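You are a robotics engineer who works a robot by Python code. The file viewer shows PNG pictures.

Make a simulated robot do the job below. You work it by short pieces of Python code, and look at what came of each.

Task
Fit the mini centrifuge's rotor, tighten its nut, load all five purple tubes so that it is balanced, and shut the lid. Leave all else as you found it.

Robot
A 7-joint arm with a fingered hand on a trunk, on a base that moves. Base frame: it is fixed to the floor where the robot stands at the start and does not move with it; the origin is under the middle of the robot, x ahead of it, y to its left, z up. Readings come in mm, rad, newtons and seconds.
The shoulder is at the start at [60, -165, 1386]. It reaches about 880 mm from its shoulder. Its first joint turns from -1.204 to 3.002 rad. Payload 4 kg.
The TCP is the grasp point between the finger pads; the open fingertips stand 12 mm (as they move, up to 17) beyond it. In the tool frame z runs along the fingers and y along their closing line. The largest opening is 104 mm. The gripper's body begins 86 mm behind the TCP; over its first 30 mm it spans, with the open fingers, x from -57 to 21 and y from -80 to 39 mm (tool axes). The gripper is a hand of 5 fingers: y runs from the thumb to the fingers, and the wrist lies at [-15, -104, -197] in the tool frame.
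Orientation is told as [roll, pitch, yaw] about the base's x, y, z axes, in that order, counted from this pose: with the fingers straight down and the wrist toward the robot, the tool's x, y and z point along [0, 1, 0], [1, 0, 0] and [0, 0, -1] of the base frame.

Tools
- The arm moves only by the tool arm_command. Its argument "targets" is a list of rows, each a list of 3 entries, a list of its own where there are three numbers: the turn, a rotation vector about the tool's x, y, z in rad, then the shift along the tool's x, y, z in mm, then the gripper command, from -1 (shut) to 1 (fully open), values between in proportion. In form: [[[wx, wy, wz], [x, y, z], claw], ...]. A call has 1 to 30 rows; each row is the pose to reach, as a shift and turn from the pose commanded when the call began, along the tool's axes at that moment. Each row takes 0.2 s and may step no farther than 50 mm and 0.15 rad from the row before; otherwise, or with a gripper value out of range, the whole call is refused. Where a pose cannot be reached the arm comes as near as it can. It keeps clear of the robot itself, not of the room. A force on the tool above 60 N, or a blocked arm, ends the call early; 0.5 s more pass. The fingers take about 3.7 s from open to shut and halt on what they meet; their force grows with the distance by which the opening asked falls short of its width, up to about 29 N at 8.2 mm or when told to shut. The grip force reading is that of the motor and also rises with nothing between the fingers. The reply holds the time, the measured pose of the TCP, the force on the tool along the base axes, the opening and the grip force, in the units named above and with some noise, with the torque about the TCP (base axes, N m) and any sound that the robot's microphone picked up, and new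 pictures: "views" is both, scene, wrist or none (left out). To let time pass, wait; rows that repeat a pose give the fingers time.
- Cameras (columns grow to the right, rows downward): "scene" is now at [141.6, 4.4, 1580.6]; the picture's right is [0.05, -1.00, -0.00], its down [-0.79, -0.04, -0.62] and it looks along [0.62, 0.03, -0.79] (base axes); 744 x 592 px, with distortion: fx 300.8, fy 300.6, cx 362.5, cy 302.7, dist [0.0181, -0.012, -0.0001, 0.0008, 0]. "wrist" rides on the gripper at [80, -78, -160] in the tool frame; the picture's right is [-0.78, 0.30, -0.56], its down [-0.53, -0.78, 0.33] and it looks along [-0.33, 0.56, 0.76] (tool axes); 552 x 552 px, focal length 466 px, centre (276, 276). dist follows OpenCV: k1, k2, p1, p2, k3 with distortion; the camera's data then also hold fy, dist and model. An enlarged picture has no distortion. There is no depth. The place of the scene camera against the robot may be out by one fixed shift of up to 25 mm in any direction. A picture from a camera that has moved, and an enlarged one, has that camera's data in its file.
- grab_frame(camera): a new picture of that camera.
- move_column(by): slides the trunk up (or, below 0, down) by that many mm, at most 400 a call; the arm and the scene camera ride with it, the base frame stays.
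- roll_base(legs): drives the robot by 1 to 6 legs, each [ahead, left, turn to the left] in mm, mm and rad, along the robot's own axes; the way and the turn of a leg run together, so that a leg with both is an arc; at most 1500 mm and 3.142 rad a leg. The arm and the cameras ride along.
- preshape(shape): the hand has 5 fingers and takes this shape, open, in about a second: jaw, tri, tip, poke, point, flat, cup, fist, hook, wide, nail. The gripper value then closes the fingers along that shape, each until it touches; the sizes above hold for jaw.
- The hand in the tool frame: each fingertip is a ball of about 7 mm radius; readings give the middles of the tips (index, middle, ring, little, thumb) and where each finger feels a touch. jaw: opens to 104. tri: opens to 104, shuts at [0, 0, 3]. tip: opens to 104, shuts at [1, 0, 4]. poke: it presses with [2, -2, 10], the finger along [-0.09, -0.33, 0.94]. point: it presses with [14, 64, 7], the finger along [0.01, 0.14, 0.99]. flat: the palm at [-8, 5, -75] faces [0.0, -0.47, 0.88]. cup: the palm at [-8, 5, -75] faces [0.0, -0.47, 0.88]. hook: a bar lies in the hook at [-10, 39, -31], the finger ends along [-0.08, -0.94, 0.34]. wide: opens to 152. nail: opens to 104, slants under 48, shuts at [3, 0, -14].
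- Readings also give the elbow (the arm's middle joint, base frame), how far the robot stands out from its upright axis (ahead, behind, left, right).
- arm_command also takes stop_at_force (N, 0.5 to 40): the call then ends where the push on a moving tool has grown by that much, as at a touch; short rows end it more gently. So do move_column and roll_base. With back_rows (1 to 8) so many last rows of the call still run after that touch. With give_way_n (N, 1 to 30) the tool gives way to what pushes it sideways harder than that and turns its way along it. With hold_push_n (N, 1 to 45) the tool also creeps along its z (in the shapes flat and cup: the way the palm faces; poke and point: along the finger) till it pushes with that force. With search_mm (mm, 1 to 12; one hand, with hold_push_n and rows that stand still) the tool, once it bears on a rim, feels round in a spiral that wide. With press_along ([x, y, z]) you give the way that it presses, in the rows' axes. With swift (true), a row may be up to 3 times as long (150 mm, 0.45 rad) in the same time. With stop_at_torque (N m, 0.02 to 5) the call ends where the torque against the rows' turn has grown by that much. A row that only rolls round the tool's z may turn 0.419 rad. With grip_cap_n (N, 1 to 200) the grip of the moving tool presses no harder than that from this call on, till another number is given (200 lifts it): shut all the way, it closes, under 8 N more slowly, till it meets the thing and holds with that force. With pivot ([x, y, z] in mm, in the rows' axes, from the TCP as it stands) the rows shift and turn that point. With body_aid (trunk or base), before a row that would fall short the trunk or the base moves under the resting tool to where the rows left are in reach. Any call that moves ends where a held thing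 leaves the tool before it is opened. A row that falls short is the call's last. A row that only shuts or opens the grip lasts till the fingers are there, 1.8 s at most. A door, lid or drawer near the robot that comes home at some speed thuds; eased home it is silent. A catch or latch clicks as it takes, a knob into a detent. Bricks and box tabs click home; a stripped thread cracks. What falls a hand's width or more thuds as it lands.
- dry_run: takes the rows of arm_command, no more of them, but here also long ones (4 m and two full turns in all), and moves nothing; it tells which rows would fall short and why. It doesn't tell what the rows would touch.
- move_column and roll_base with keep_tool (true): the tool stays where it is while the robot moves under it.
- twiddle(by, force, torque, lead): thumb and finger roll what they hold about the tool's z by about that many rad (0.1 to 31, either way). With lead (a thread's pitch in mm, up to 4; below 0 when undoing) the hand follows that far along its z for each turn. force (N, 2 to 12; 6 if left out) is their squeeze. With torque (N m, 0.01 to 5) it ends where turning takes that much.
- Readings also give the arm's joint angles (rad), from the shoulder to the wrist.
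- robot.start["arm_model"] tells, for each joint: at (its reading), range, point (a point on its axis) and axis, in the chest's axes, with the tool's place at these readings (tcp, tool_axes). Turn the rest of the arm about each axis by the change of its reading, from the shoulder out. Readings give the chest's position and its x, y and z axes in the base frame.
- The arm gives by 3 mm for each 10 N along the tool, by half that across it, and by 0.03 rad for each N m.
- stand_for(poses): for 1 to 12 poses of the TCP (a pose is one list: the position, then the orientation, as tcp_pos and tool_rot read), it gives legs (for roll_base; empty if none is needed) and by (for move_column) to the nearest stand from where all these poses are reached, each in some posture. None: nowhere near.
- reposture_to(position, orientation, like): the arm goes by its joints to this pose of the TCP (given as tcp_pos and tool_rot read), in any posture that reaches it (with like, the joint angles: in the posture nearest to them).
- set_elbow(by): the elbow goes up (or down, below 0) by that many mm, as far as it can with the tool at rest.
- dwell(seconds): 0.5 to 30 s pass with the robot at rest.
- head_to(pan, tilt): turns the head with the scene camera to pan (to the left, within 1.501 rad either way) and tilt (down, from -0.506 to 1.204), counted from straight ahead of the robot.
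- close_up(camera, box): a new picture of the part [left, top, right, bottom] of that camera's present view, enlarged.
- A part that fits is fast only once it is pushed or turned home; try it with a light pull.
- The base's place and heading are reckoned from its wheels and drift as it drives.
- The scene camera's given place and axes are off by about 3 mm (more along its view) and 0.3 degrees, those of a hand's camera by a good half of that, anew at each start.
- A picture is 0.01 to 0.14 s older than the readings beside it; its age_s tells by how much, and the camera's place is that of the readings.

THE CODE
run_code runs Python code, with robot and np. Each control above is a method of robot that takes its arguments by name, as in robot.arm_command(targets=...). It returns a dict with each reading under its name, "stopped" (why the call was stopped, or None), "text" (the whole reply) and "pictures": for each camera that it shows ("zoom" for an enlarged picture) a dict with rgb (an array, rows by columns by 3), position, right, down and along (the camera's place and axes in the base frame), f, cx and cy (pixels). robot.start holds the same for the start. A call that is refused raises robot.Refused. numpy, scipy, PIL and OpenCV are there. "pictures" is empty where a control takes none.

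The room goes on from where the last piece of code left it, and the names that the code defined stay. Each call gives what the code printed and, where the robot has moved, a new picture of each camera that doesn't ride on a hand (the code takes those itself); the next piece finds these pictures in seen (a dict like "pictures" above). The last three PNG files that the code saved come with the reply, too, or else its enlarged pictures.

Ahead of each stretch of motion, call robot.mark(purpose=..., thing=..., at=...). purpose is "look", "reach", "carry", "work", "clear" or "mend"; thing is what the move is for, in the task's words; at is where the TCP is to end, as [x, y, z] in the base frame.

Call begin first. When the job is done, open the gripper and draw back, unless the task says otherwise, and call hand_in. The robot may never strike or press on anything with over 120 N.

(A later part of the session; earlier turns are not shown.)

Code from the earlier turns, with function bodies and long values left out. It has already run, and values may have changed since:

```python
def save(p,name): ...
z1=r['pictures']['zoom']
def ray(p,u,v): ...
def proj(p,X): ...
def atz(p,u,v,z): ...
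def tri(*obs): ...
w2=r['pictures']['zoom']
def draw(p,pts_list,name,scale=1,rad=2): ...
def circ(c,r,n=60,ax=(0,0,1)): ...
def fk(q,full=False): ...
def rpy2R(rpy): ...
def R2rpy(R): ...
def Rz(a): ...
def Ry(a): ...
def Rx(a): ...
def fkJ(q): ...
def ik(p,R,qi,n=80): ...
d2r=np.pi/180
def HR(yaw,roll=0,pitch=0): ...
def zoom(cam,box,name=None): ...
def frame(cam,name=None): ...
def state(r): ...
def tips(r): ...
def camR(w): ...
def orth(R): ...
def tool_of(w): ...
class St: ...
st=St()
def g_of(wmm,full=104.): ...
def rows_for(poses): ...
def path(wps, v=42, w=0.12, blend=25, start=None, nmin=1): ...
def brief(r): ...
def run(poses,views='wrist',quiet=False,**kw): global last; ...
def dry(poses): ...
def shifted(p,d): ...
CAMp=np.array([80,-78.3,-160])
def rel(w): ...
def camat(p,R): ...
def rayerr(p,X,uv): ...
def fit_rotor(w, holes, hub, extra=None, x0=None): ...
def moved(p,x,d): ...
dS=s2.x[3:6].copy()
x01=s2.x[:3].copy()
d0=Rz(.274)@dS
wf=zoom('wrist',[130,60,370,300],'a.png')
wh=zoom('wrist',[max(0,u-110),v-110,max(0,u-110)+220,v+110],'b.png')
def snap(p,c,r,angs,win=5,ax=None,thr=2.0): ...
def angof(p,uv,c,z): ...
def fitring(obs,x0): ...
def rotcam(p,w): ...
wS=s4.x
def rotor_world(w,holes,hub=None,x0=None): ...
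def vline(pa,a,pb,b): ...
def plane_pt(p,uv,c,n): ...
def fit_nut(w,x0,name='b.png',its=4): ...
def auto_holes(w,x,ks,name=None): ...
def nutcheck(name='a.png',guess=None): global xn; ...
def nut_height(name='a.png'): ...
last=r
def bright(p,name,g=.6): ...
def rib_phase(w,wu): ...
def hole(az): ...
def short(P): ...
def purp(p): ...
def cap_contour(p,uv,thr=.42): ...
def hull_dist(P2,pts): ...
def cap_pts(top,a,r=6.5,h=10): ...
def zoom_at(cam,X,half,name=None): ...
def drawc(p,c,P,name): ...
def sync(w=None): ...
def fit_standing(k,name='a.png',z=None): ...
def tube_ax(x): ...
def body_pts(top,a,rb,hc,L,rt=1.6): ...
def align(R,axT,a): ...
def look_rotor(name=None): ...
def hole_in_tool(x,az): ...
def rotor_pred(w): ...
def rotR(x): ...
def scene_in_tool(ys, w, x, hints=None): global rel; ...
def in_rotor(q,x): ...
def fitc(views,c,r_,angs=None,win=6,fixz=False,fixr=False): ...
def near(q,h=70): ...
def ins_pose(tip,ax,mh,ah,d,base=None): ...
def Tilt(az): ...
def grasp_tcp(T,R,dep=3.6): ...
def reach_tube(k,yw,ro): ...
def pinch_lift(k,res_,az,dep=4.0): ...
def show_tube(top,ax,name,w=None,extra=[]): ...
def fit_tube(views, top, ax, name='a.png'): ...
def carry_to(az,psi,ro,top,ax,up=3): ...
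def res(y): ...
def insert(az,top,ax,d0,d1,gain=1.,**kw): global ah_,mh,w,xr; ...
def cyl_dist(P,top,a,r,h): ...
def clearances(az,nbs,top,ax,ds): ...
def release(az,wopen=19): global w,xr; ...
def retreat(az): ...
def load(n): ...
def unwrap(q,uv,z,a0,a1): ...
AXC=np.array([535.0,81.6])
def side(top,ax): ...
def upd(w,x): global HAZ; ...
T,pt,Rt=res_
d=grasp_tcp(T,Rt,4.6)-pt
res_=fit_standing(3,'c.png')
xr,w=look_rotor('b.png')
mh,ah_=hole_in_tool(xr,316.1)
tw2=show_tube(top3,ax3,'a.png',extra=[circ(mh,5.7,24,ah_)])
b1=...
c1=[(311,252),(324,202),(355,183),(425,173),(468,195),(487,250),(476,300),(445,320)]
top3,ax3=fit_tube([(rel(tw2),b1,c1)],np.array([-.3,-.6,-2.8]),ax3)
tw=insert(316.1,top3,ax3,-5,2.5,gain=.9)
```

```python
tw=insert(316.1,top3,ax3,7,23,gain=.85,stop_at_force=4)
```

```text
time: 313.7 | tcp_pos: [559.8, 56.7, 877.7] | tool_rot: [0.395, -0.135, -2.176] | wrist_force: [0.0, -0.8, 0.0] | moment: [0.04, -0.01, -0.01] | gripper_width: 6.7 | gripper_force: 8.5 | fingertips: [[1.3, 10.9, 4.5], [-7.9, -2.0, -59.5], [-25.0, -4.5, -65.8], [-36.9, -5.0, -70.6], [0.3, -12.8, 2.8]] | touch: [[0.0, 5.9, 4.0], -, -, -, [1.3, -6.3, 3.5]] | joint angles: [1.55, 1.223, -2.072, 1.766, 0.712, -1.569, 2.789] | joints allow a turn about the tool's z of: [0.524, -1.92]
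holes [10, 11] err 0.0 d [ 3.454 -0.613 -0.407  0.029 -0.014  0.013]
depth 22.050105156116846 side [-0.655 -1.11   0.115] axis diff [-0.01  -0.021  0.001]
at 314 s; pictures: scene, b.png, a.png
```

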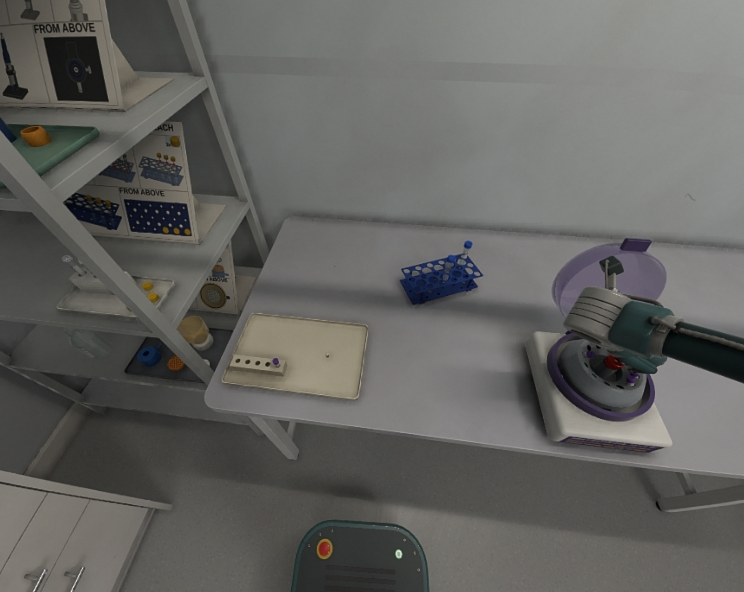

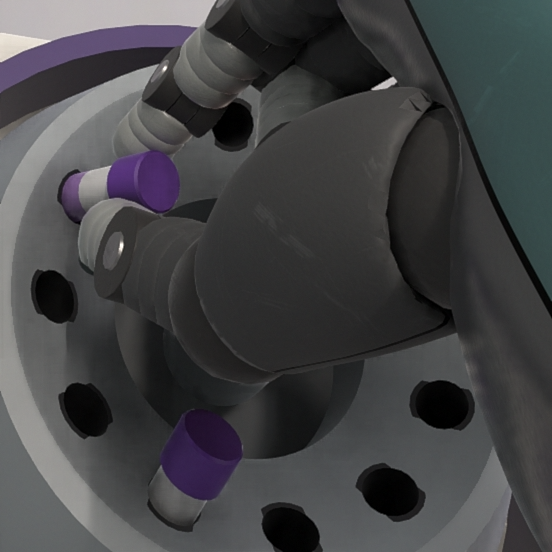

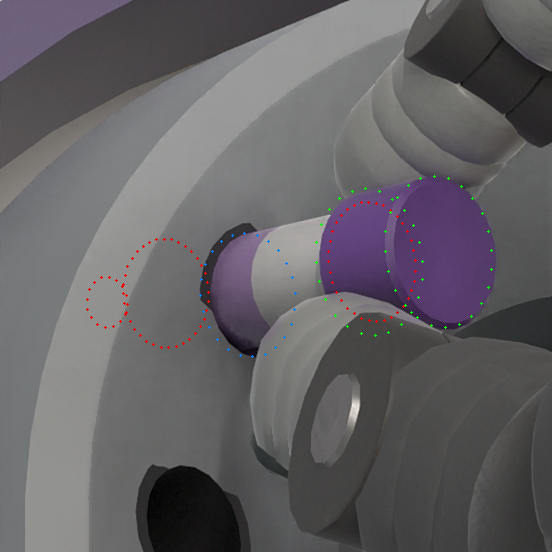

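```python
release(316.1); r=retreat(316.1)
xr,w=look_rotor('a.png'); upd(w,xr)
```

```text
time: 315.4 | tcp_pos: [559.7, 56.9, 877.8] | tool_rot: [0.395, -0.135, -2.176] | wrist_force: [0.2, -0.7, 0.0] | mean force: [-0.07, 0.03, -0.22] | moment: [0.01, 0.0, 0.0] | gripper_width: 16.6 | gripper_force: 0.1 | fingertips: [[0.7, 17.0, 5.1], [-9.3, -3.9, -47.8], [-24.6, -7.1, -56.1], [-37.3, -8.3, -62.0], [0.4, -17.8, 2.6]] | joint angles: [1.55, 1.223, -2.072, 1.766, 0.712, -1.569, 2.789] | joints allow a turn about the tool's z of: [0.524, -1.92]
holes [10, 11] err 0.0 d [ 2.111 -0.307  0.021 -0.004  0.005  0.003]
time: 316.9 | tcp_pos: [555.2, 64.2, 924.2] | tool_rot: [0.395, -0.135, -2.176] | wrist_force: [0.1, -0.8, -0.6] | moment: [0.01, -0.03, 0.02] | gripper_width: 22.1 | gripper_force: 0.0 | fingertips: [[-0.2, 19.9, 4.9], [-9.2, -4.0, -47.1], [-25.6, -7.0, -54.9], [-35.8, -8.1, -62.0], [0.2, -20.9, 2.8]] | joint angles: [1.62, 1.285, -2.014, 1.859, 0.73, -1.67, 2.716] | joints allow a turn about the tool's z of: [0.524, -1.92]
holes [3, 5, 6, 10, 11] err 0.01 d [ 1.005  0.203 -0.111  0.004 -0.002  0.006]
HAZ 75.8353991712543
at 317 s; pictures: scene, c.png, a.png
```

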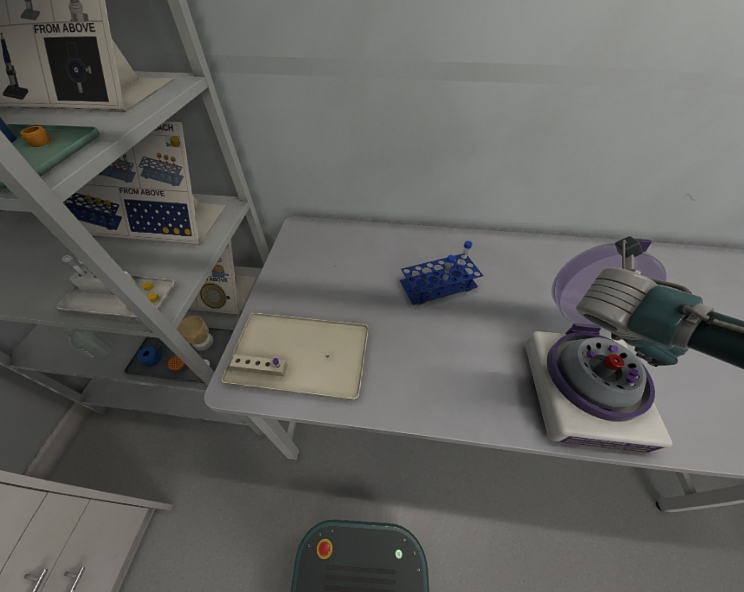

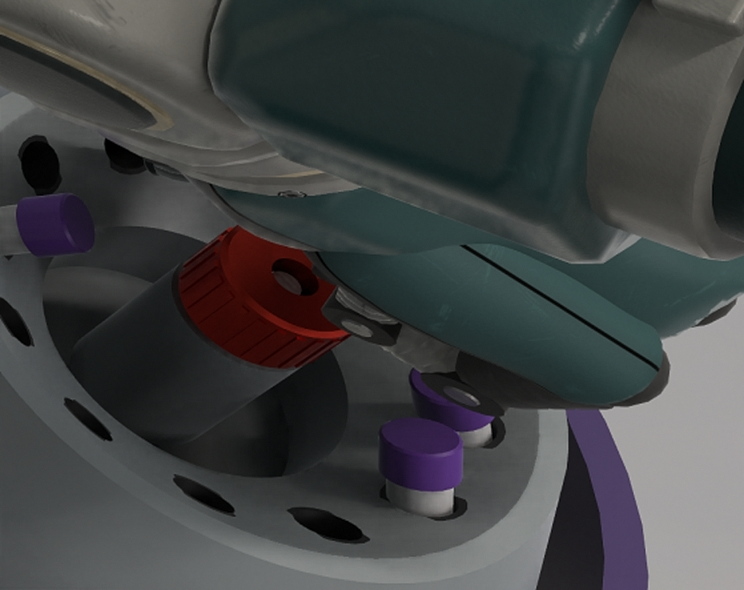

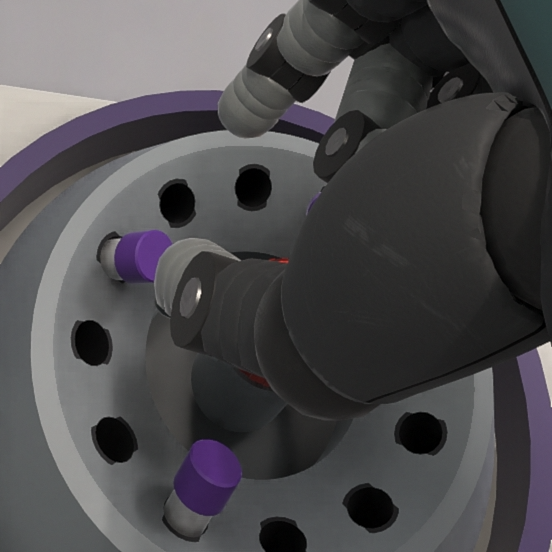

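```python
res_=reach_tube(4,-5,-25)
if res_ is not None and np.linalg.norm(grasp_tcp(res_[0],res_[2],4.2)-res_[1])<3.0:
    top4,ax4=pinch_lift(4,res_,75.8,dep=4.2); print(top4,ax4)
    tw=show_tube(top4,ax4,'b.png')
```

```text
every row is in reach
time: 322.5 | tcp_pos: [725.1, 741.7, 816.2] | tool_rot: [-0.435, -0.003, -0.091] | wrist_force: [0.6, 0.0, -0.4] | moment: [-0.01, -0.02, 0.0] | gripper_width: 20.4 | gripper_force: 0.2 | fingertips: [[0.1, 19.4, 5.2], [-9.2, -4.0, -47.1], [-25.6, -7.0, -54.9], [-35.8, -8.1, -62.0], [-0.2, -20.3, 3.2]] | joint angles: [1.112, -0.26, -1.775, 1.321, 0.459, -1.724, 1.342] | joints allow a turn about the tool's z of: [0.349, -2.269]
cap top [723.352 743.054 802.016] mid in tool [ 8.379 -0.159 16.375] 0.8287026667635189
step [  1.511   1.49  -14.701]
time: 323.8 | tcp_pos: [725.7, 743.6, 803.5] | tool_rot: [-0.435, -0.003, -0.091] | wrist_force: [0.2, -0.4, 0.0] | moment: [-0.02, -0.01, 0.01] | gripper_width: 20.5 | gripper_force: 0.0 | fingertips: [[-0.2, 16.7, 3.8], [-9.2, -4.0, -47.1], [-25.6, -7.0, -54.9], [-35.8, -8.1, -62.0], [0.5, -17.9, 3.0]] | joint angles: [0.988, -0.258, -1.676, 1.279, 0.295, -1.735, 1.243] | joints allow a turn about the tool's z of: [0.349, -2.094]
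cap top [724.201 742.671 802.016] mid in tool [ 0.543 -1.044  5.099] 1.140469067558751
time: 325.5 | tcp_pos: [726.3, 742.7, 801.1] | tool_rot: [-0.435, -0.003, -0.091] | wrist_force: [0.5, 0.2, -0.1] | mean force: [0.25, -0.07, 0.14] | moment: [0.0, 0.0, 0.01] | gripper_width: 8.4 | gripper_force: 8.0 | fingertips: [[0.7, 11.9, 4.2], [-8.5, -3.7, -54.3], [-24.9, -6.6, -61.4], [-36.9, -8.2, -67.3], [0.0, -11.2, 3.3]] | touch: [[1.6, 6.8, 3.7], -, -, -, [-0.1, -6.0, 3.1]] | joint angles: [0.963, -0.255, -1.651, 1.276, 0.258, -1.735, 1.22] | joints allow a turn about the tool's z of: [0.349, -2.094]
cap top [725.315 742.871 802.016] mid in tool [ 0.837 -0.787  3.06 ] 1.3751592074168002
time: 327.3 | tcp_pos: [724.8, 735.7, 861.3] | tool_rot: [-0.435, -0.003, -0.091] | wrist_force: [0.3, -0.6, 0.7] | moment: [0.01, -0.02, 0.04] | gripper_width: 9.4 | gripper_force: 8.4 | fingertips: [[0.7, 11.9, 4.2], [-8.1, -3.4, -58.0], [-25.1, -5.2, -66.6], [-37.2, -6.6, -69.7], [0.0, -11.2, 3.3]] | touch: [[0.7, 7.4, 4.3], -, -, -, [-0.1, -6.0, 3.0]] | joint angles: [1.031, -0.222, -1.566, 1.421, 0.297, -1.862, 1.171] | joints allow a turn about the tool's z of: [0.524, -2.269]
[-0.977 -0.772 -0.839] [ 0.422 -0.003  0.907]
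at 327 s; pictures: scene, a.png, b.png
```

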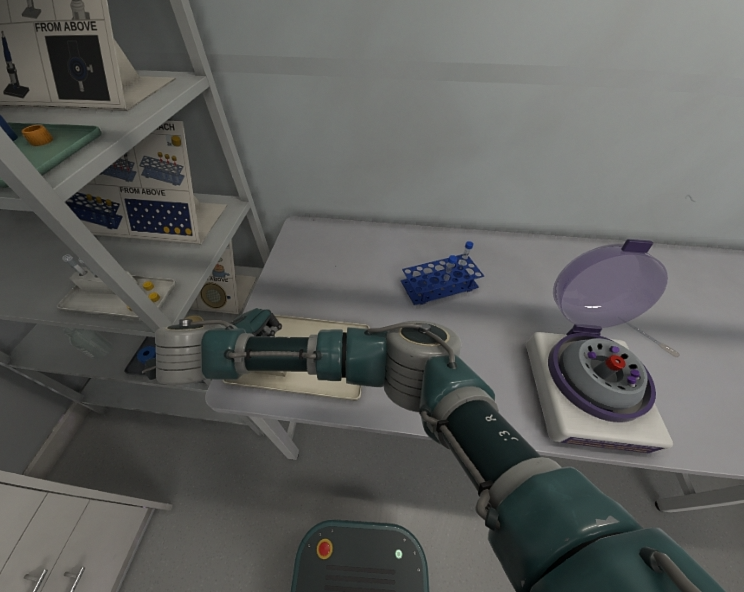

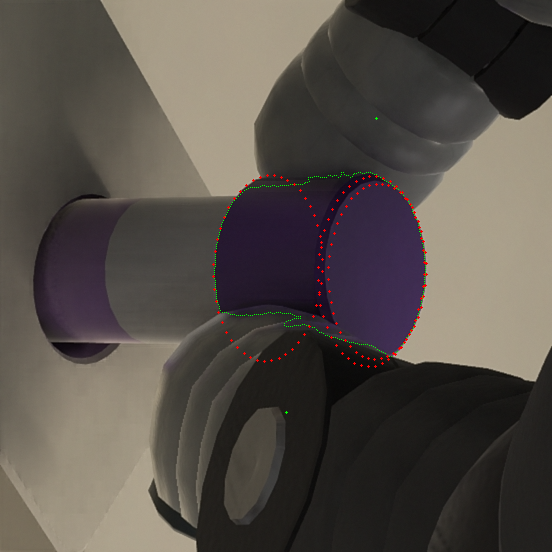

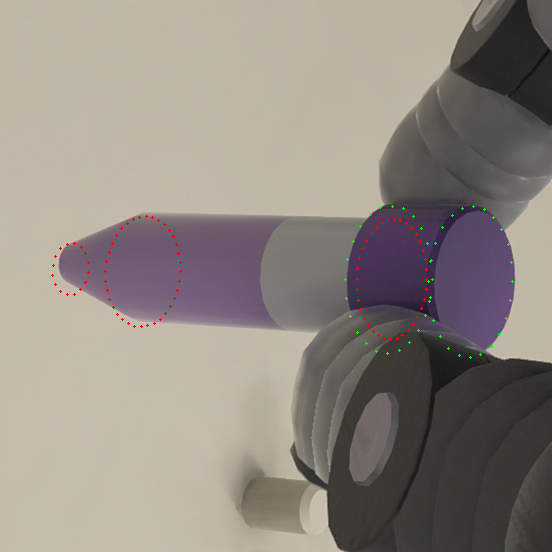

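```python
b1=[(350,218),(280,216),(200,214),(145,212),(105,228),(66,246),(59,263),(64,280),(100,301),(137,321),(200,324),(290,330)]
c1=[(348,280),(360,225),(390,204),(475,206),(504,232),(514,280),(503,328)]
top4,ax4=fit_tube([(rel(tw),b1,c1)],top4,ax4)
r=carry_to(75.8,-8,-25,top4,ax4)
xr,w=look_rotor('b.png'); mh,ah_=hole_in_tool(xr,75.8); print(mh,ah_)
tw2=show_tube(top4,ax4,'a.png',extra=[circ(mh,5.7,24,ah_)])
ye=zoom('scene',[570,320,650,384],'c.png')
```

```text
top [-1.027 -0.681 -0.683] axis [0.411 0.016 0.911] tip [18.827  0.07  43.347] res 0.81
rpy [10.567 -2.825 -8.601]
hover [538.99   94.962 906.31 ] camera [ 460.658  156.673 1074.199] wrist [ 419.373   61.604 1091.861]
every row is in reach
time: 332.6 | tcp_pos: [538.4, 91.8, 908.8] | tool_rot: [0.181, -0.054, -0.15] | wrist_force: [-0.4, 0.4, -0.2] | moment: [-0.01, -0.04, -0.03] | gripper_width: 9.4 | gripper_force: 8.1 | fingertips: [[0.7, 11.9, 4.2], [-8.1, -3.4, -58.0], [-25.1, -5.2, -66.6], [-37.2, -6.6, -69.7], [0.0, -11.2, 3.3]] | touch: [[1.2, 7.3, 3.6], -, -, -, [0.7, -6.5, 1.7]] | joint angles: [0.876, 1.676, -1.295, 1.662, 2.084, -0.511, -0.424] | joints allow a turn about the tool's z of: [0.0, -2.618]
holes [0, 9, 10, 11] err 0.005 d [ 0.161 -0.382 -0.849 -0.001 -0.01  -0.004]
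[24.189  0.431 55.05 ] [0.406 0.012 0.914]
at 333 s; pictures: scene, b.png, a.png, c.png
```

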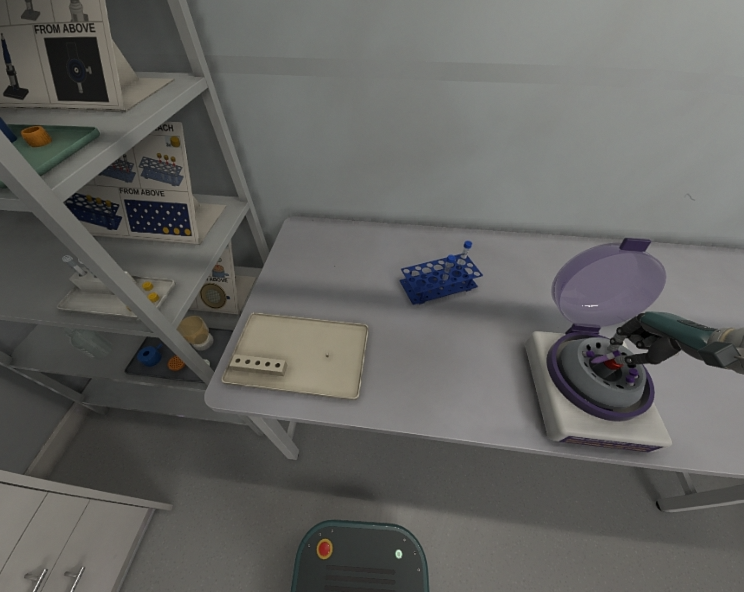

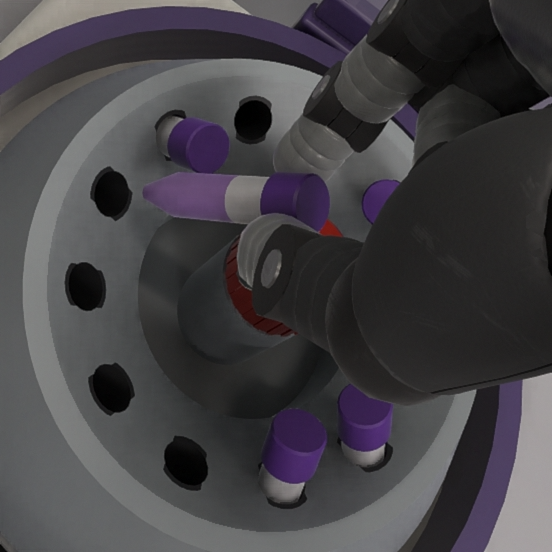

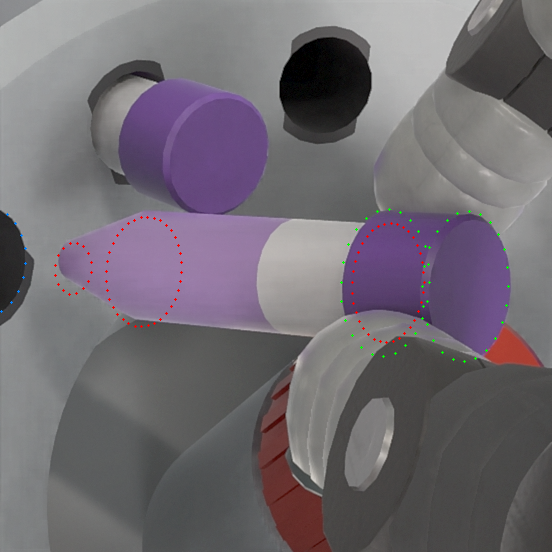

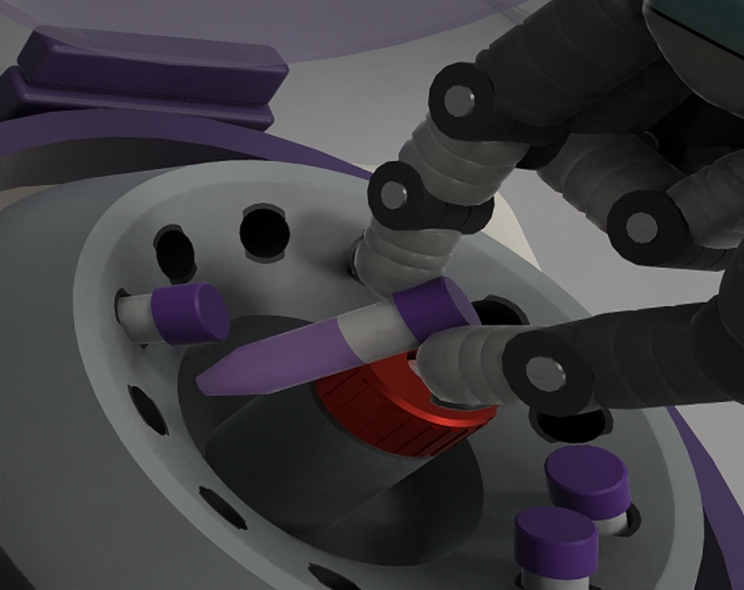

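```python
Q=scene_in_tool(ye,w,xr)
b1=[(350,222),(280,218),(200,214),(147,211),(105,226),(66,243),(59,260),(64,277),(100,299),(135,319),(200,325),(290,333)]
c1=[(343,283),(356,230),(388,210),(470,213),(499,238),(509,285),(498,333)]
b2=[(385,301),(310,324),(240,347),(218,362),(198,376),(196,383),(203,394),(230,395),(257,394),(310,378),(400,352)]
c2=[(394,294),(443,277),(463,290),(478,318),(402,322),(418,341)]
top4,ax4=fit_tube([(rel(tw2),b1,c1),(Q,b2,c2)],top4,ax4)
clearances(75.8,[45.8,315.8],top4,ax4,(0,5,10,15,18,20,22))
tw=insert(75.8,top4,ax4,-4,3,gain=.9)
```

```text
scene holes [0, 3, 11] [0.002 0.002 0.004] 0.42
top [-1.531 -0.491  0.264] axis [0.414 0.039 0.909] tip [18.487  1.384 44.187] res 1.52
0 ix [8.1, 19.7, 40.3] ixO [9.7, 18.3, 37.5] th [6.2, 29.2, 49.9] thO [7.1, 32.1, 52.0] mid [33.5, 52.6, 55.7] ring [38.2, 65.6, 55.9] lit [44.1, 77.1, 58.8]
5 ix [6.9, 14.9, 40.4] ixO [8.8, 13.5, 37.5] th [4.7, 25.7, 49.8] thO [5.8, 28.7, 51.9] mid [29.4, 47.9, 53.1] ring [34.1, 60.8, 52.9] lit [39.5, 72.2, 55.1]
10 ix [7.3, 10.2, 40.9] ixO [9.3, 8.7, 38.1] th [4.8, 22.5, 50.1] thO [6.0, 25.8, 52.2] mid [25.3, 43.1, 50.8] ring [30.0, 56.1, 50.3] lit [34.9, 67.4, 51.6]
15 ix [9.3, 5.4, 42.0] ixO [11.1, 3.9, 39.2] th [6.5, 19.8, 50.8] thO [7.6, 23.4, 52.9] mid [21.2, 38.3, 48.8] ring [25.9, 51.3, 47.7] lit [30.5, 62.6, 48.3]
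18 ix [11.0, 2.7, 42.9] ixO [12.7, 1.1, 40.1] th [8.0, 18.6, 51.4] thO [9.1, 22.2, 53.5] mid [18.7, 35.4, 47.7] ring [23.4, 48.4, 46.2] lit [27.9, 59.7, 46.5]
20 ix [12.1, 1.0, 43.5] ixO [13.7, -0.8, 40.8] th [9.0, 17.8, 51.9] thO [10.0, 21.6, 54.0] mid [17.1, 33.5, 47.1] ring [21.8, 46.5, 45.2] lit [26.2, 57.8, 45.2]
22 ix [13.2, -0.6, 44.3] ixO [14.8, -2.8, 41.6] th [10.1, 17.3, 52.5] thO [11.0, 21.1, 54.5] mid [15.6, 31.6, 46.5] ring [20.1, 44.6, 44.2] lit [24.5, 55.9, 44.1]
time: 334.2 | tcp_pos: [541.6, 101.0, 893.9] | tool_rot: [0.175, -0.031, -0.137] | wrist_force: [-0.7, -0.2, -0.1] | moment: [0.0, -0.04, 0.0] | gripper_width: 9.4 | gripper_force: 8.0 | fingertips: [[0.7, 11.9, 4.2], [-8.1, -3.4, -58.0], [-25.1, -5.2, -66.6], [-37.2, -6.6, -69.7], [0.9, -11.5, 3.5]] | touch: [[1.0, 7.0, 3.8], -, -, -, [0.9, -6.1, 3.7]] | joint angles: [0.857, 1.651, -1.293, 1.674, 2.011, -0.503, -0.365] | joints allow a turn about the tool's z of: [0.0, -2.618]
holes [9, 10, 11] err 0.0 d [-0.589 -0.615 -1.774 -0.01  -0.01  -0.005]
depth 4.908815328478163 side [ 0.181 -0.341 -0.068] axis diff [-0.003  0.006  0.001]
at 334 s; pictures: scene, b.png, a.png
```

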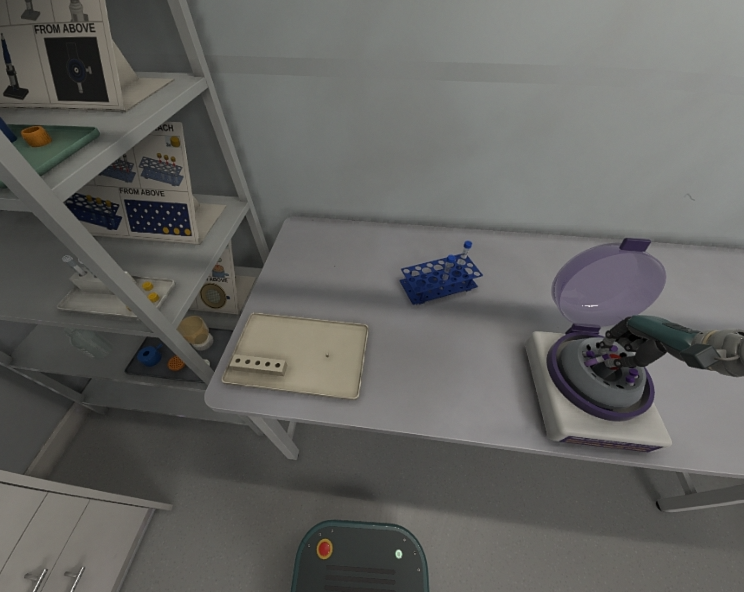

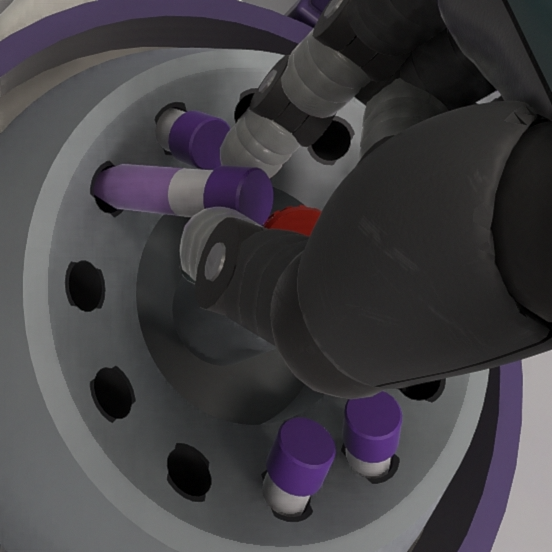

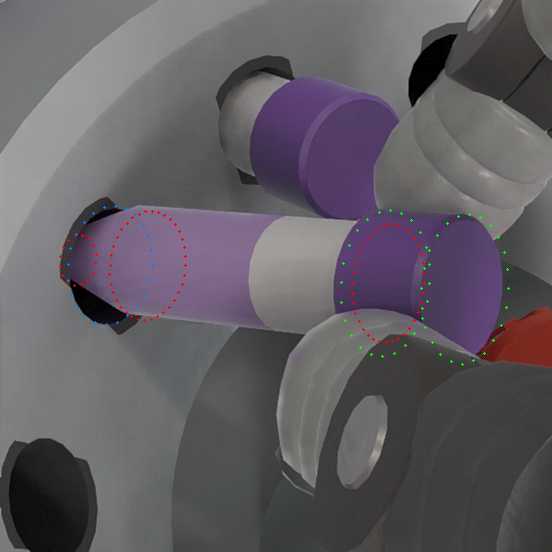

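```python
tw=insert(75.8,top4,ax4,8,19,gain=.8,stop_at_force=4)
ye=zoom('scene',[570,325,650,389],'c.png')
```

```text
time: 335.6 | tcp_pos: [541.2, 110.3, 884.6] | tool_rot: [0.166, -0.039, -0.137] | wrist_force: [-0.3, 0.0, -0.3] | moment: [0.02, 0.01, 0.01] | gripper_width: 9.0 | gripper_force: 8.1 | fingertips: [[1.1, 9.9, 4.3], [-8.1, -3.4, -58.0], [-25.1, -5.2, -66.6], [-37.2, -6.6, -69.7], [-0.2, -11.3, 2.7]] | touch: [[1.5, 7.0, 3.9], -, -, -, [0.2, -3.9, 1.9]] | joint angles: [0.838, 1.646, -1.306, 1.7, 1.97, -0.454, -0.332] | joints allow a turn about the tool's z of: [0.0, -2.618]
holes [9, 10, 11] err 0.0 d [-0.34  -0.701 -1.838  0.002 -0.003 -0.002]
depth 17.81938614099754 side [-1.046  0.604  0.451] axis diff [ 0.011 -0.01  -0.004]
at 336 s; pictures: scene, b.png, a.png, c.png
```

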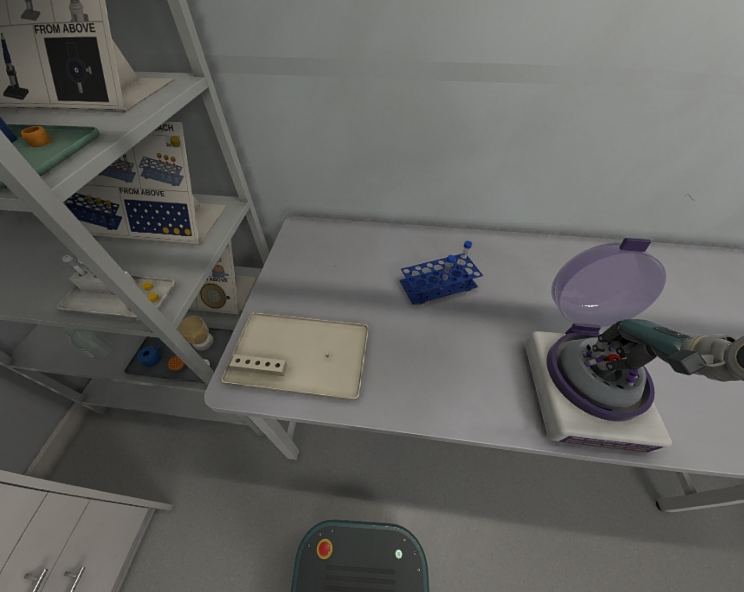

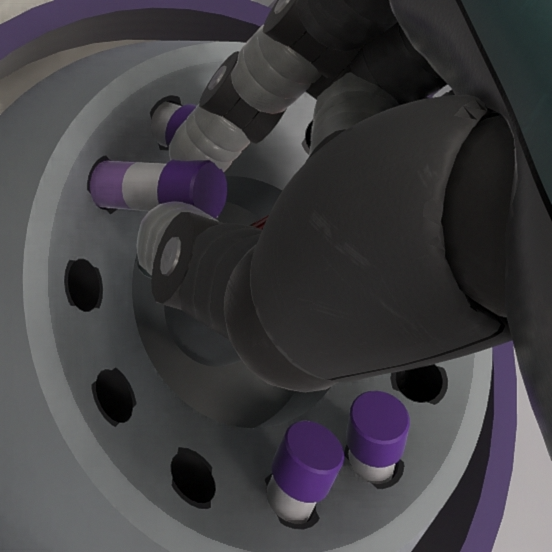

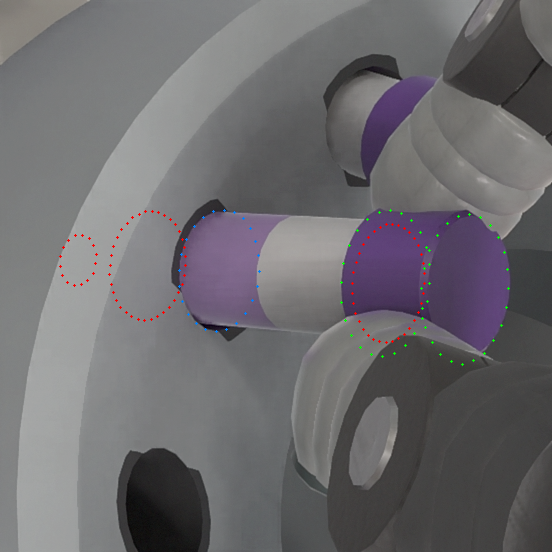

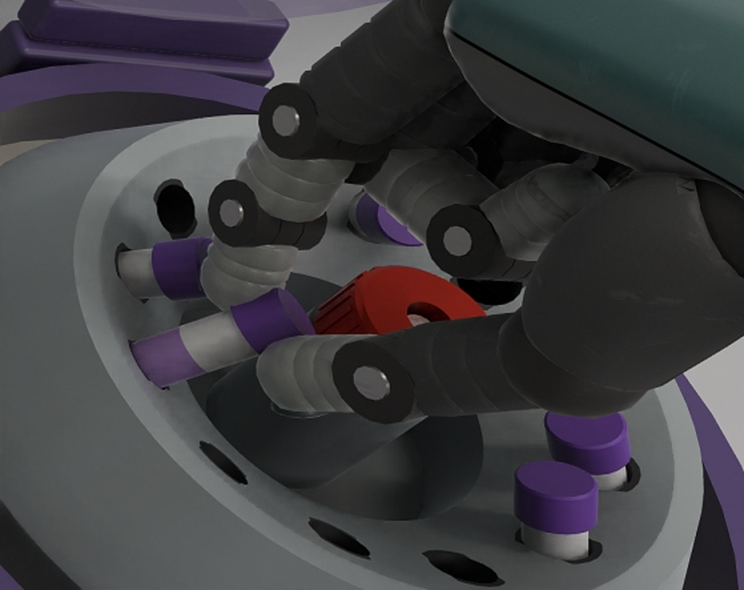

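```python
r=run(path([(st.p+st.R@([-.3,0,0]+2*ax4),None,None)],v=4),quiet=True)
release(75.8)
```

```text
time: 337.8 | tcp_pos: [540.8, 111.9, 883.4] | tool_rot: [0.166, -0.039, -0.138] | wrist_force: [-1.8, -0.9, 1.4] | mean force: [-0.47, -0.06, 0.92] | moment: [-0.04, -0.02, 0.0] | gripper_width: 17.4 | gripper_force: 0.1 | fingertips: [[-0.1, 16.5, 4.1], [-8.1, -3.4, -58.0], [-25.1, -5.2, -66.6], [-37.2, -6.6, -69.7], [-0.5, -17.4, 2.9]] | touch: [[-0.9, 18.9, 9.5], -, -, -, -] | joint angles: [0.836, 1.644, -1.307, 1.7, 1.972, -0.45, -0.332] | joints allow a turn about the tool's z of: [0.0, -2.618]
holes [9, 10, 11] err 0.0 d [ 0.833 -0.305  0.56   0.01  -0.001  0.058]
at 338 s; pictures: scene, a.png, c.png
```

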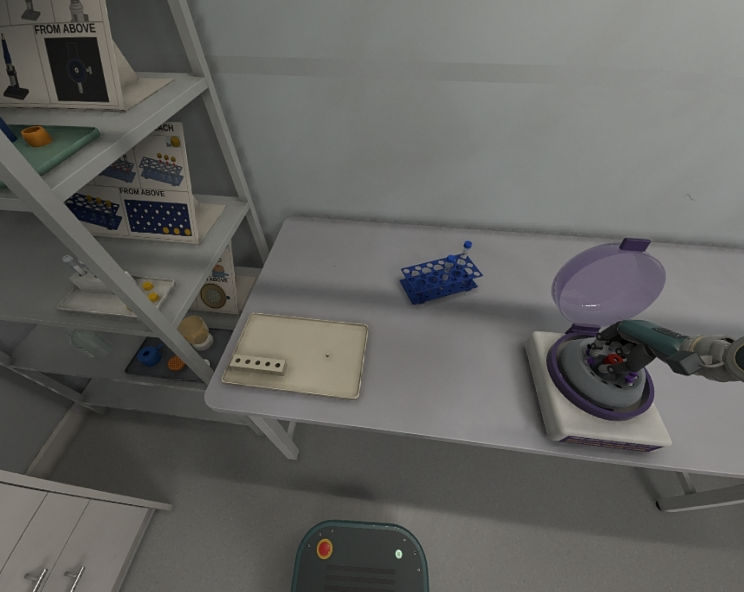

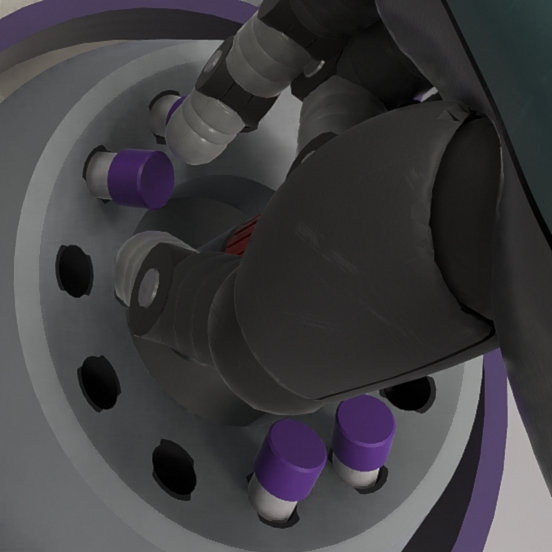

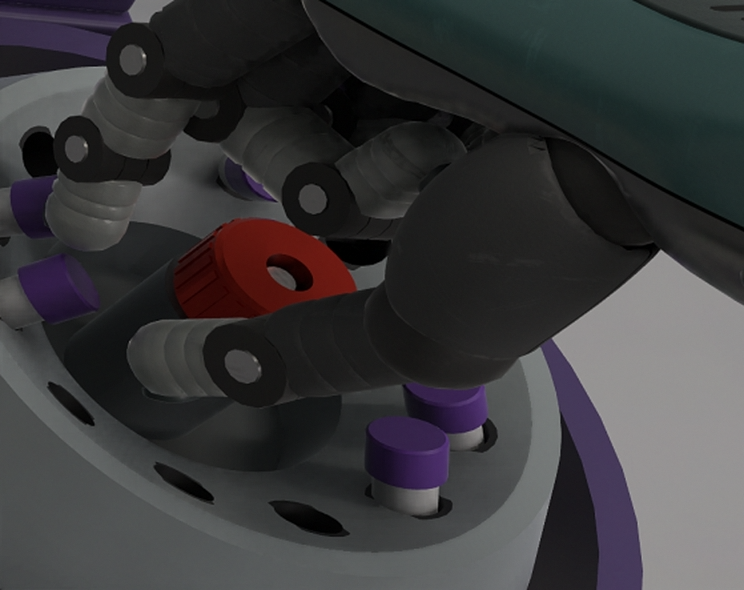

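```python
r=retreat(75.8); HAZ=72.5*d2r
xr,w=look_rotor(); upd(w,xr)
ye=zoom('scene',[570,328,660,400]); Q=scene_in_tool(ye,w,xr)
a0=np.degrees(HAZ); caps=[]
for k in (0,-30,120,150,240):
    m_,a_=hole_in_tool(xr,a0+k); caps.append(circ(m_-15.4*a_,6.2,16,a_))
draw(Q,caps,'a.png',rad=1)
lid1=zoom('scene',[540,225,690,344],'b.png')
lid2=frame('wrist','c.png')
```

```text
time: 339.2 | tcp_pos: [540.8, 104.6, 929.7] | tool_rot: [0.166, -0.036, -0.138] | wrist_force: [0.0, 0.1, 0.5] | moment: [0.02, -0.01, 0.0] | gripper_width: 25.8 | gripper_force: 0.0 | fingertips: [[-0.3, 19.8, 3.7], [-9.0, -5.0, -50.7], [-25.2, -7.3, -55.9], [-37.4, -8.0, -61.3], [0.0, -21.1, 2.8]] | joint angles: [0.873, 1.698, -1.234, 1.724, 1.972, -0.56, -0.3] | joints allow a turn about the tool's z of: [0.0, -2.618]
holes [3, 9, 10, 11] err 0.01 d [ 0.1   -0.73  -0.909  0.004 -0.008  0.002]
HAZ 72.3863280600332
scene holes [3, 9, 10, 11] [0.001 0.003 0.004] 0.32
at 339 s; pictures: scene, a.png, b.png, c.png
```

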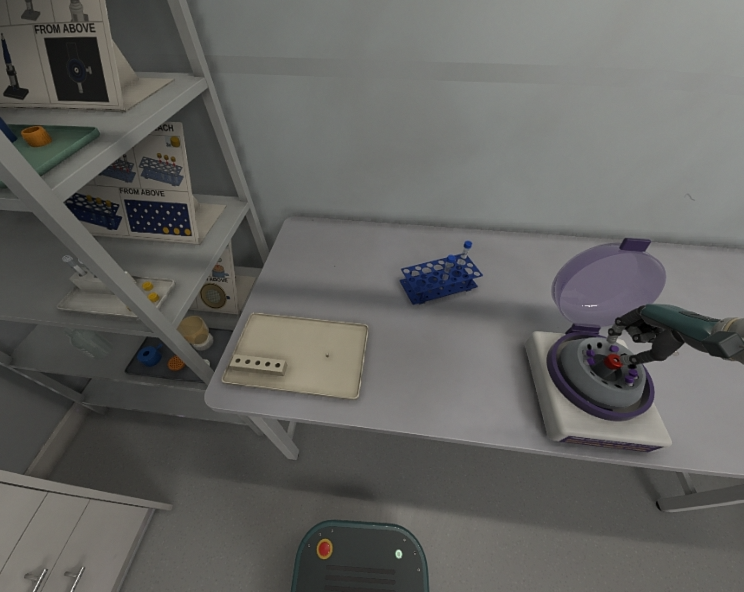

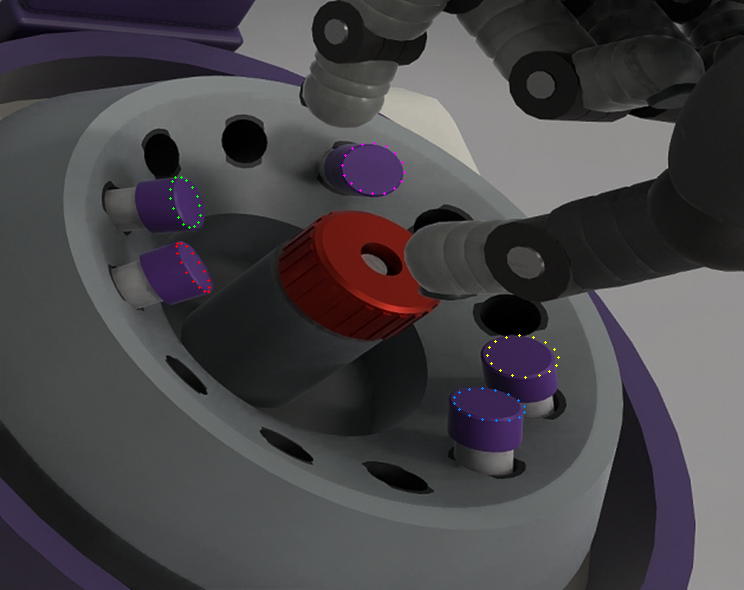

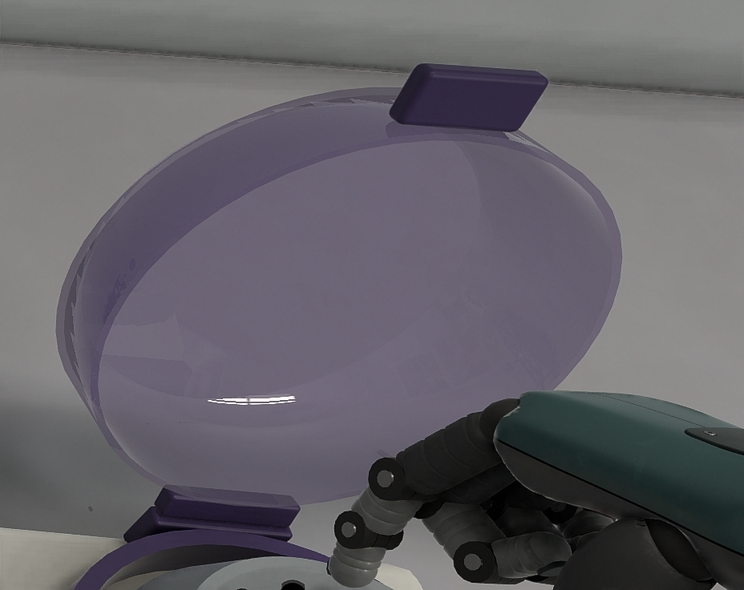

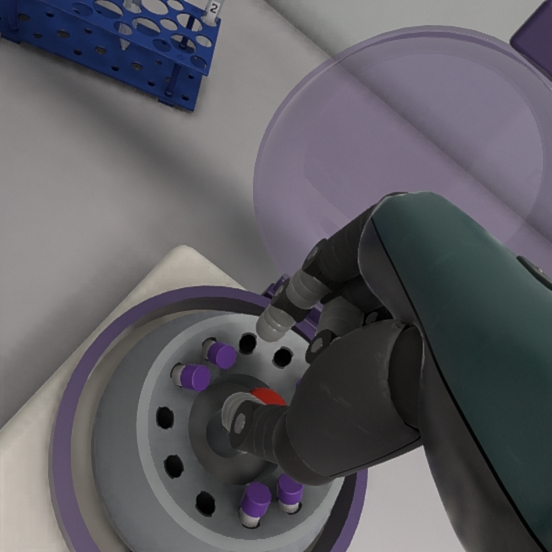

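```python
lid3=zoom('wrist',[452,0,552,100],'a.png')
def sc(p): return rotcam(rotcam(shifted(p,dS),wS),np.array([.001,.003,.004]))
L1=sc(lid1); Z1=moved(z1,x01,d0); W2=moved(w2,x01,0)
print('tab LL',tri((L1,390,116),(lid2,510,42)))
print('old tab LL',tri((Z1,398,63),(W2,467,98)),'UL',tri((Z1,402,36),(W2,521,57)),'LR',tri((Z1,449,76),(W2,527,186)))
print('hinge blk (before the shift)',tri((wf,125,88),(wh,147,224)),tri((wf,250,68),(wh,365,217)),tri((wf,128,132),(wh,147,283)),tri((wf,130,147),(wh,141,304)),tri((wf,258,80),(wh,375,244)))
bright(zoom_at('scene',[625,50,845],30),'b.png')
```

```text
tab LL (array([ 692.56 ,   47.397, 1021.686]), [0.4, 0.4])
old tab LL (array([ 682.667,   42.466, 1024.528]), [1.1, 1.1]) UL (array([ 692.731,   39.303, 1043.801]), [1.8, 1.8]) LR (array([ 671.698,    1.996, 1023.594]), [1.2, 1.2])
hinge blk (before the shift) (array([647.777,  64.937, 844.29 ]), [0.3, 0.3]) (array([627.749,  17.247, 849.341]), [0.7, 0.7]) (array([638.272,  67.845, 833.82 ]), [0.1, 0.1]) (array([634.259,  71.74 , 833.525]), [0.2, 0.2]) (array([621.742,  18.605, 849.02 ]), [0.4, 0.4])
at 339 s; pictures: a.png, b.png
```

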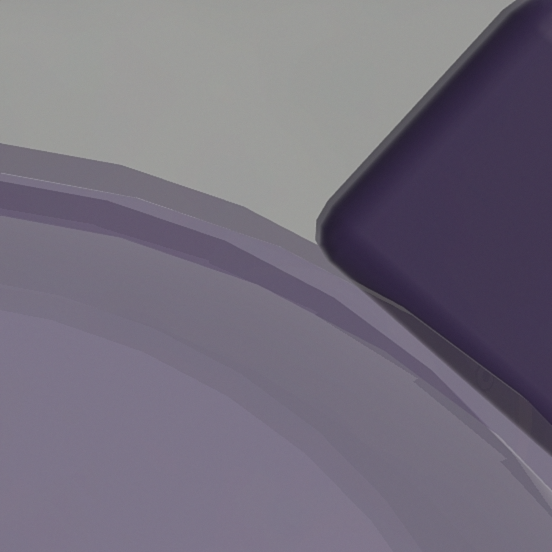

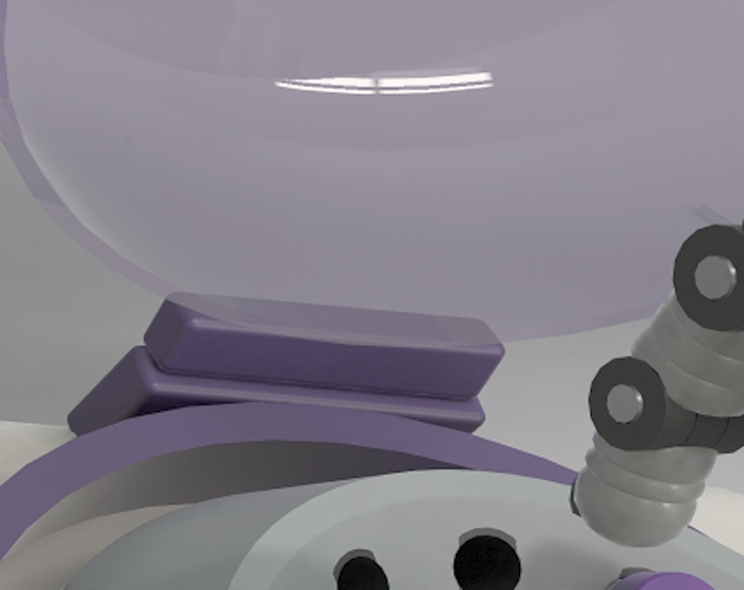

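```python
hd=-19.5*d2r; nv=np.array([np.cos(hd),np.sin(hd),0]); tv=np.array([-np.sin(hd),np.cos(hd),0]); UP=np.array([0,0,1.])
HG=np.r_[AXC,837]+100*nv
def lidpt(th,l,h=0,t=0):
    th=th*d2r; return HG+l*(-np.cos(th)*nv+np.sin(th)*UP)+h*(np.sin(th)*nv+np.cos(th)*UP)+t*tv
def lid_model(th):
    A=np.linspace(0,2*np.pi,48,endpoint=False)
    return [[lidpt(th,100+93.6*np.cos(a),0,93.6*np.sin(a)) for a in A],[lidpt(th,l,h,t) for l in (194,216) for h in (0,6) for t in(-21,21)],[lidpt(th,100+76*np.cos(a),55,76*np.sin(a)) for a in A],[HG+t*tv for t in(-25,0,25)]]
draw(L1,lid_model(108),'a.png'); draw(lid2,lid_model(108),'b.png',scale=1.5)
def lid_pose(th,be,l=208,h=3):
    R=HR(-19.5,0,-(90-be)); return lidpt(th,l,h)-R@np.array([0,-.5,3.3]),R
print(HR(-19.5,0,-45)[:,2])
for b0,b1_ in ((95,35),(100,30),(90,45)):
    ths=np.linspace(108,5,12); P=[(lidpt(108,208)-110*nv+[0,0,10],HR(-19.5),0),(lid_pose(108,b0,245)[0],lid_pose(108,b0)[1],0)]+[(*lid_pose(t,np.interp(t,[5,108],[b1_,b0])),0) for t in ths]
    print(b0,b1_,robot.dry_run(targets=rows_for(P))['text'])
    q=np.array(last['joint angles']); Rc=np.array(last['chest axes']).T; pc=np.array(last['chest position'])
    for p,R,g in P:
        q,e,m=ik(Rc.T@(p-pc),Rc.T@R,q,n=25); pts=fk(q,True)[2]@Rc.T+pc
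        if b0==95: print(q.round(2),round(e,1),pts[3].round(),pts[5].round(),(p+R@CAMp).round())
```

```text
[ 0.667 -0.236 -0.707]
95 35 every row is in reach
fingertips at the last pose, as now bent (base frame): [[445.0, 111.0, 874.0], [387.0, 122.0, 885.0], [376.0, 109.0, 886.0], [366.0, 100.0, 889.0], [422.0, 119.0, 841.0]]
[ 0.97  1.56 -0.87  1.68  1.44 -1.04  0.22] 0.0 [ 171.  152. 1209.] [ 483.   84. 1242.] [ 539.  165. 1205.]
[ 1.3   1.03 -0.83  1.06  1.19 -1.37 -0.03] 0.0 [ 342.  162. 1172.] [ 617.   37. 1278.] [ 670.  119. 1239.]
[ 1.21  1.09 -0.86  1.14  1.24 -1.29  0.01] 0.0 [ 319.  158. 1161.] [ 606.   40. 1243.] [ 660.  122. 1203.]
[ 1.09  1.27 -0.83  1.39  1.3  -1.17  0.12] 0.0 [ 258.  148. 1168.] [ 557.   58. 1242.] [ 614.  139. 1205.]
[ 0.95  1.46 -0.81  1.6   1.37 -0.98  0.21] 0.0 [ 199.  148. 1190.] [ 508.   75. 1234.] [ 568.  155. 1199.]
[ 0.83  1.66 -0.86  1.77  1.4  -0.71  0.3 ] 0.0 [ 146.  159. 1229.] [ 459.   92. 1218.] [ 522.  171. 1187.]
[ 0.77  1.84 -0.98  1.91  1.33 -0.42  0.44] 0.0 [ 109.  178. 1270.] [ 413.  109. 1196.] [ 479.  186. 1168.]
[ 0.92  1.94 -1.25  2.02  0.98 -0.24  0.74] 0.0 [  77.  195. 1277.] [ 370.  124. 1167.] [ 438.  201. 1142.]
[ 1.29  2.01 -1.65  2.09  0.55 -0.17  1.01] 0.0 [  39.  214. 1241.] [ 331.  138. 1132.] [ 400.  214. 1111.]
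[ 1.65  2.12 -2.01  2.11  0.28 -0.11  1.08] 0.0 [   4.  242. 1188.] [ 296.  150. 1091.] [ 368.  226. 1074.]
[ 1.89  2.28 -2.24  2.09  0.14 -0.01  1.03] 0.0 [ -18.  280. 1131.] [ 267.  161. 1045.] [ 340.  236. 1032.]
[ 2.05  2.42 -2.39  2.03  0.11  0.14  0.89] 0.0 [ -26.  318. 1082.] [244. 169. 995.] [318. 243. 987.]
[ 2.15  2.52 -2.5   1.92  0.2   0.31  0.68] 0.0 [ -23.  344. 1049.] [228. 175. 943.] [302. 249. 938.]
[ 2.24  2.56 -2.57  1.78  0.26  0.5   0.53] 23.4 [ -12.  356. 1024.] [216. 169. 897.] [293. 252. 888.]
100 30 every row is in reach
fingertips at the last pose, as now bent (base frame): [[443.0, 112.0, 875.0], [385.0, 123.0, 881.0], [373.0, 110.0, 882.0], [364.0, 101.0, 884.0], [423.0, 119.0, 840.0]]
90 45 every row is in reach
fingertips at the last pose, as now bent (base frame): [[447.0, 111.0, 872.0], [392.0, 121.0, 893.0], [381.0, 108.0, 895.0], [372.0, 98.0, 898.0], [419.0, 120.0, 843.0]]
at 339 s; pictures: scene, a.png, b.png
```

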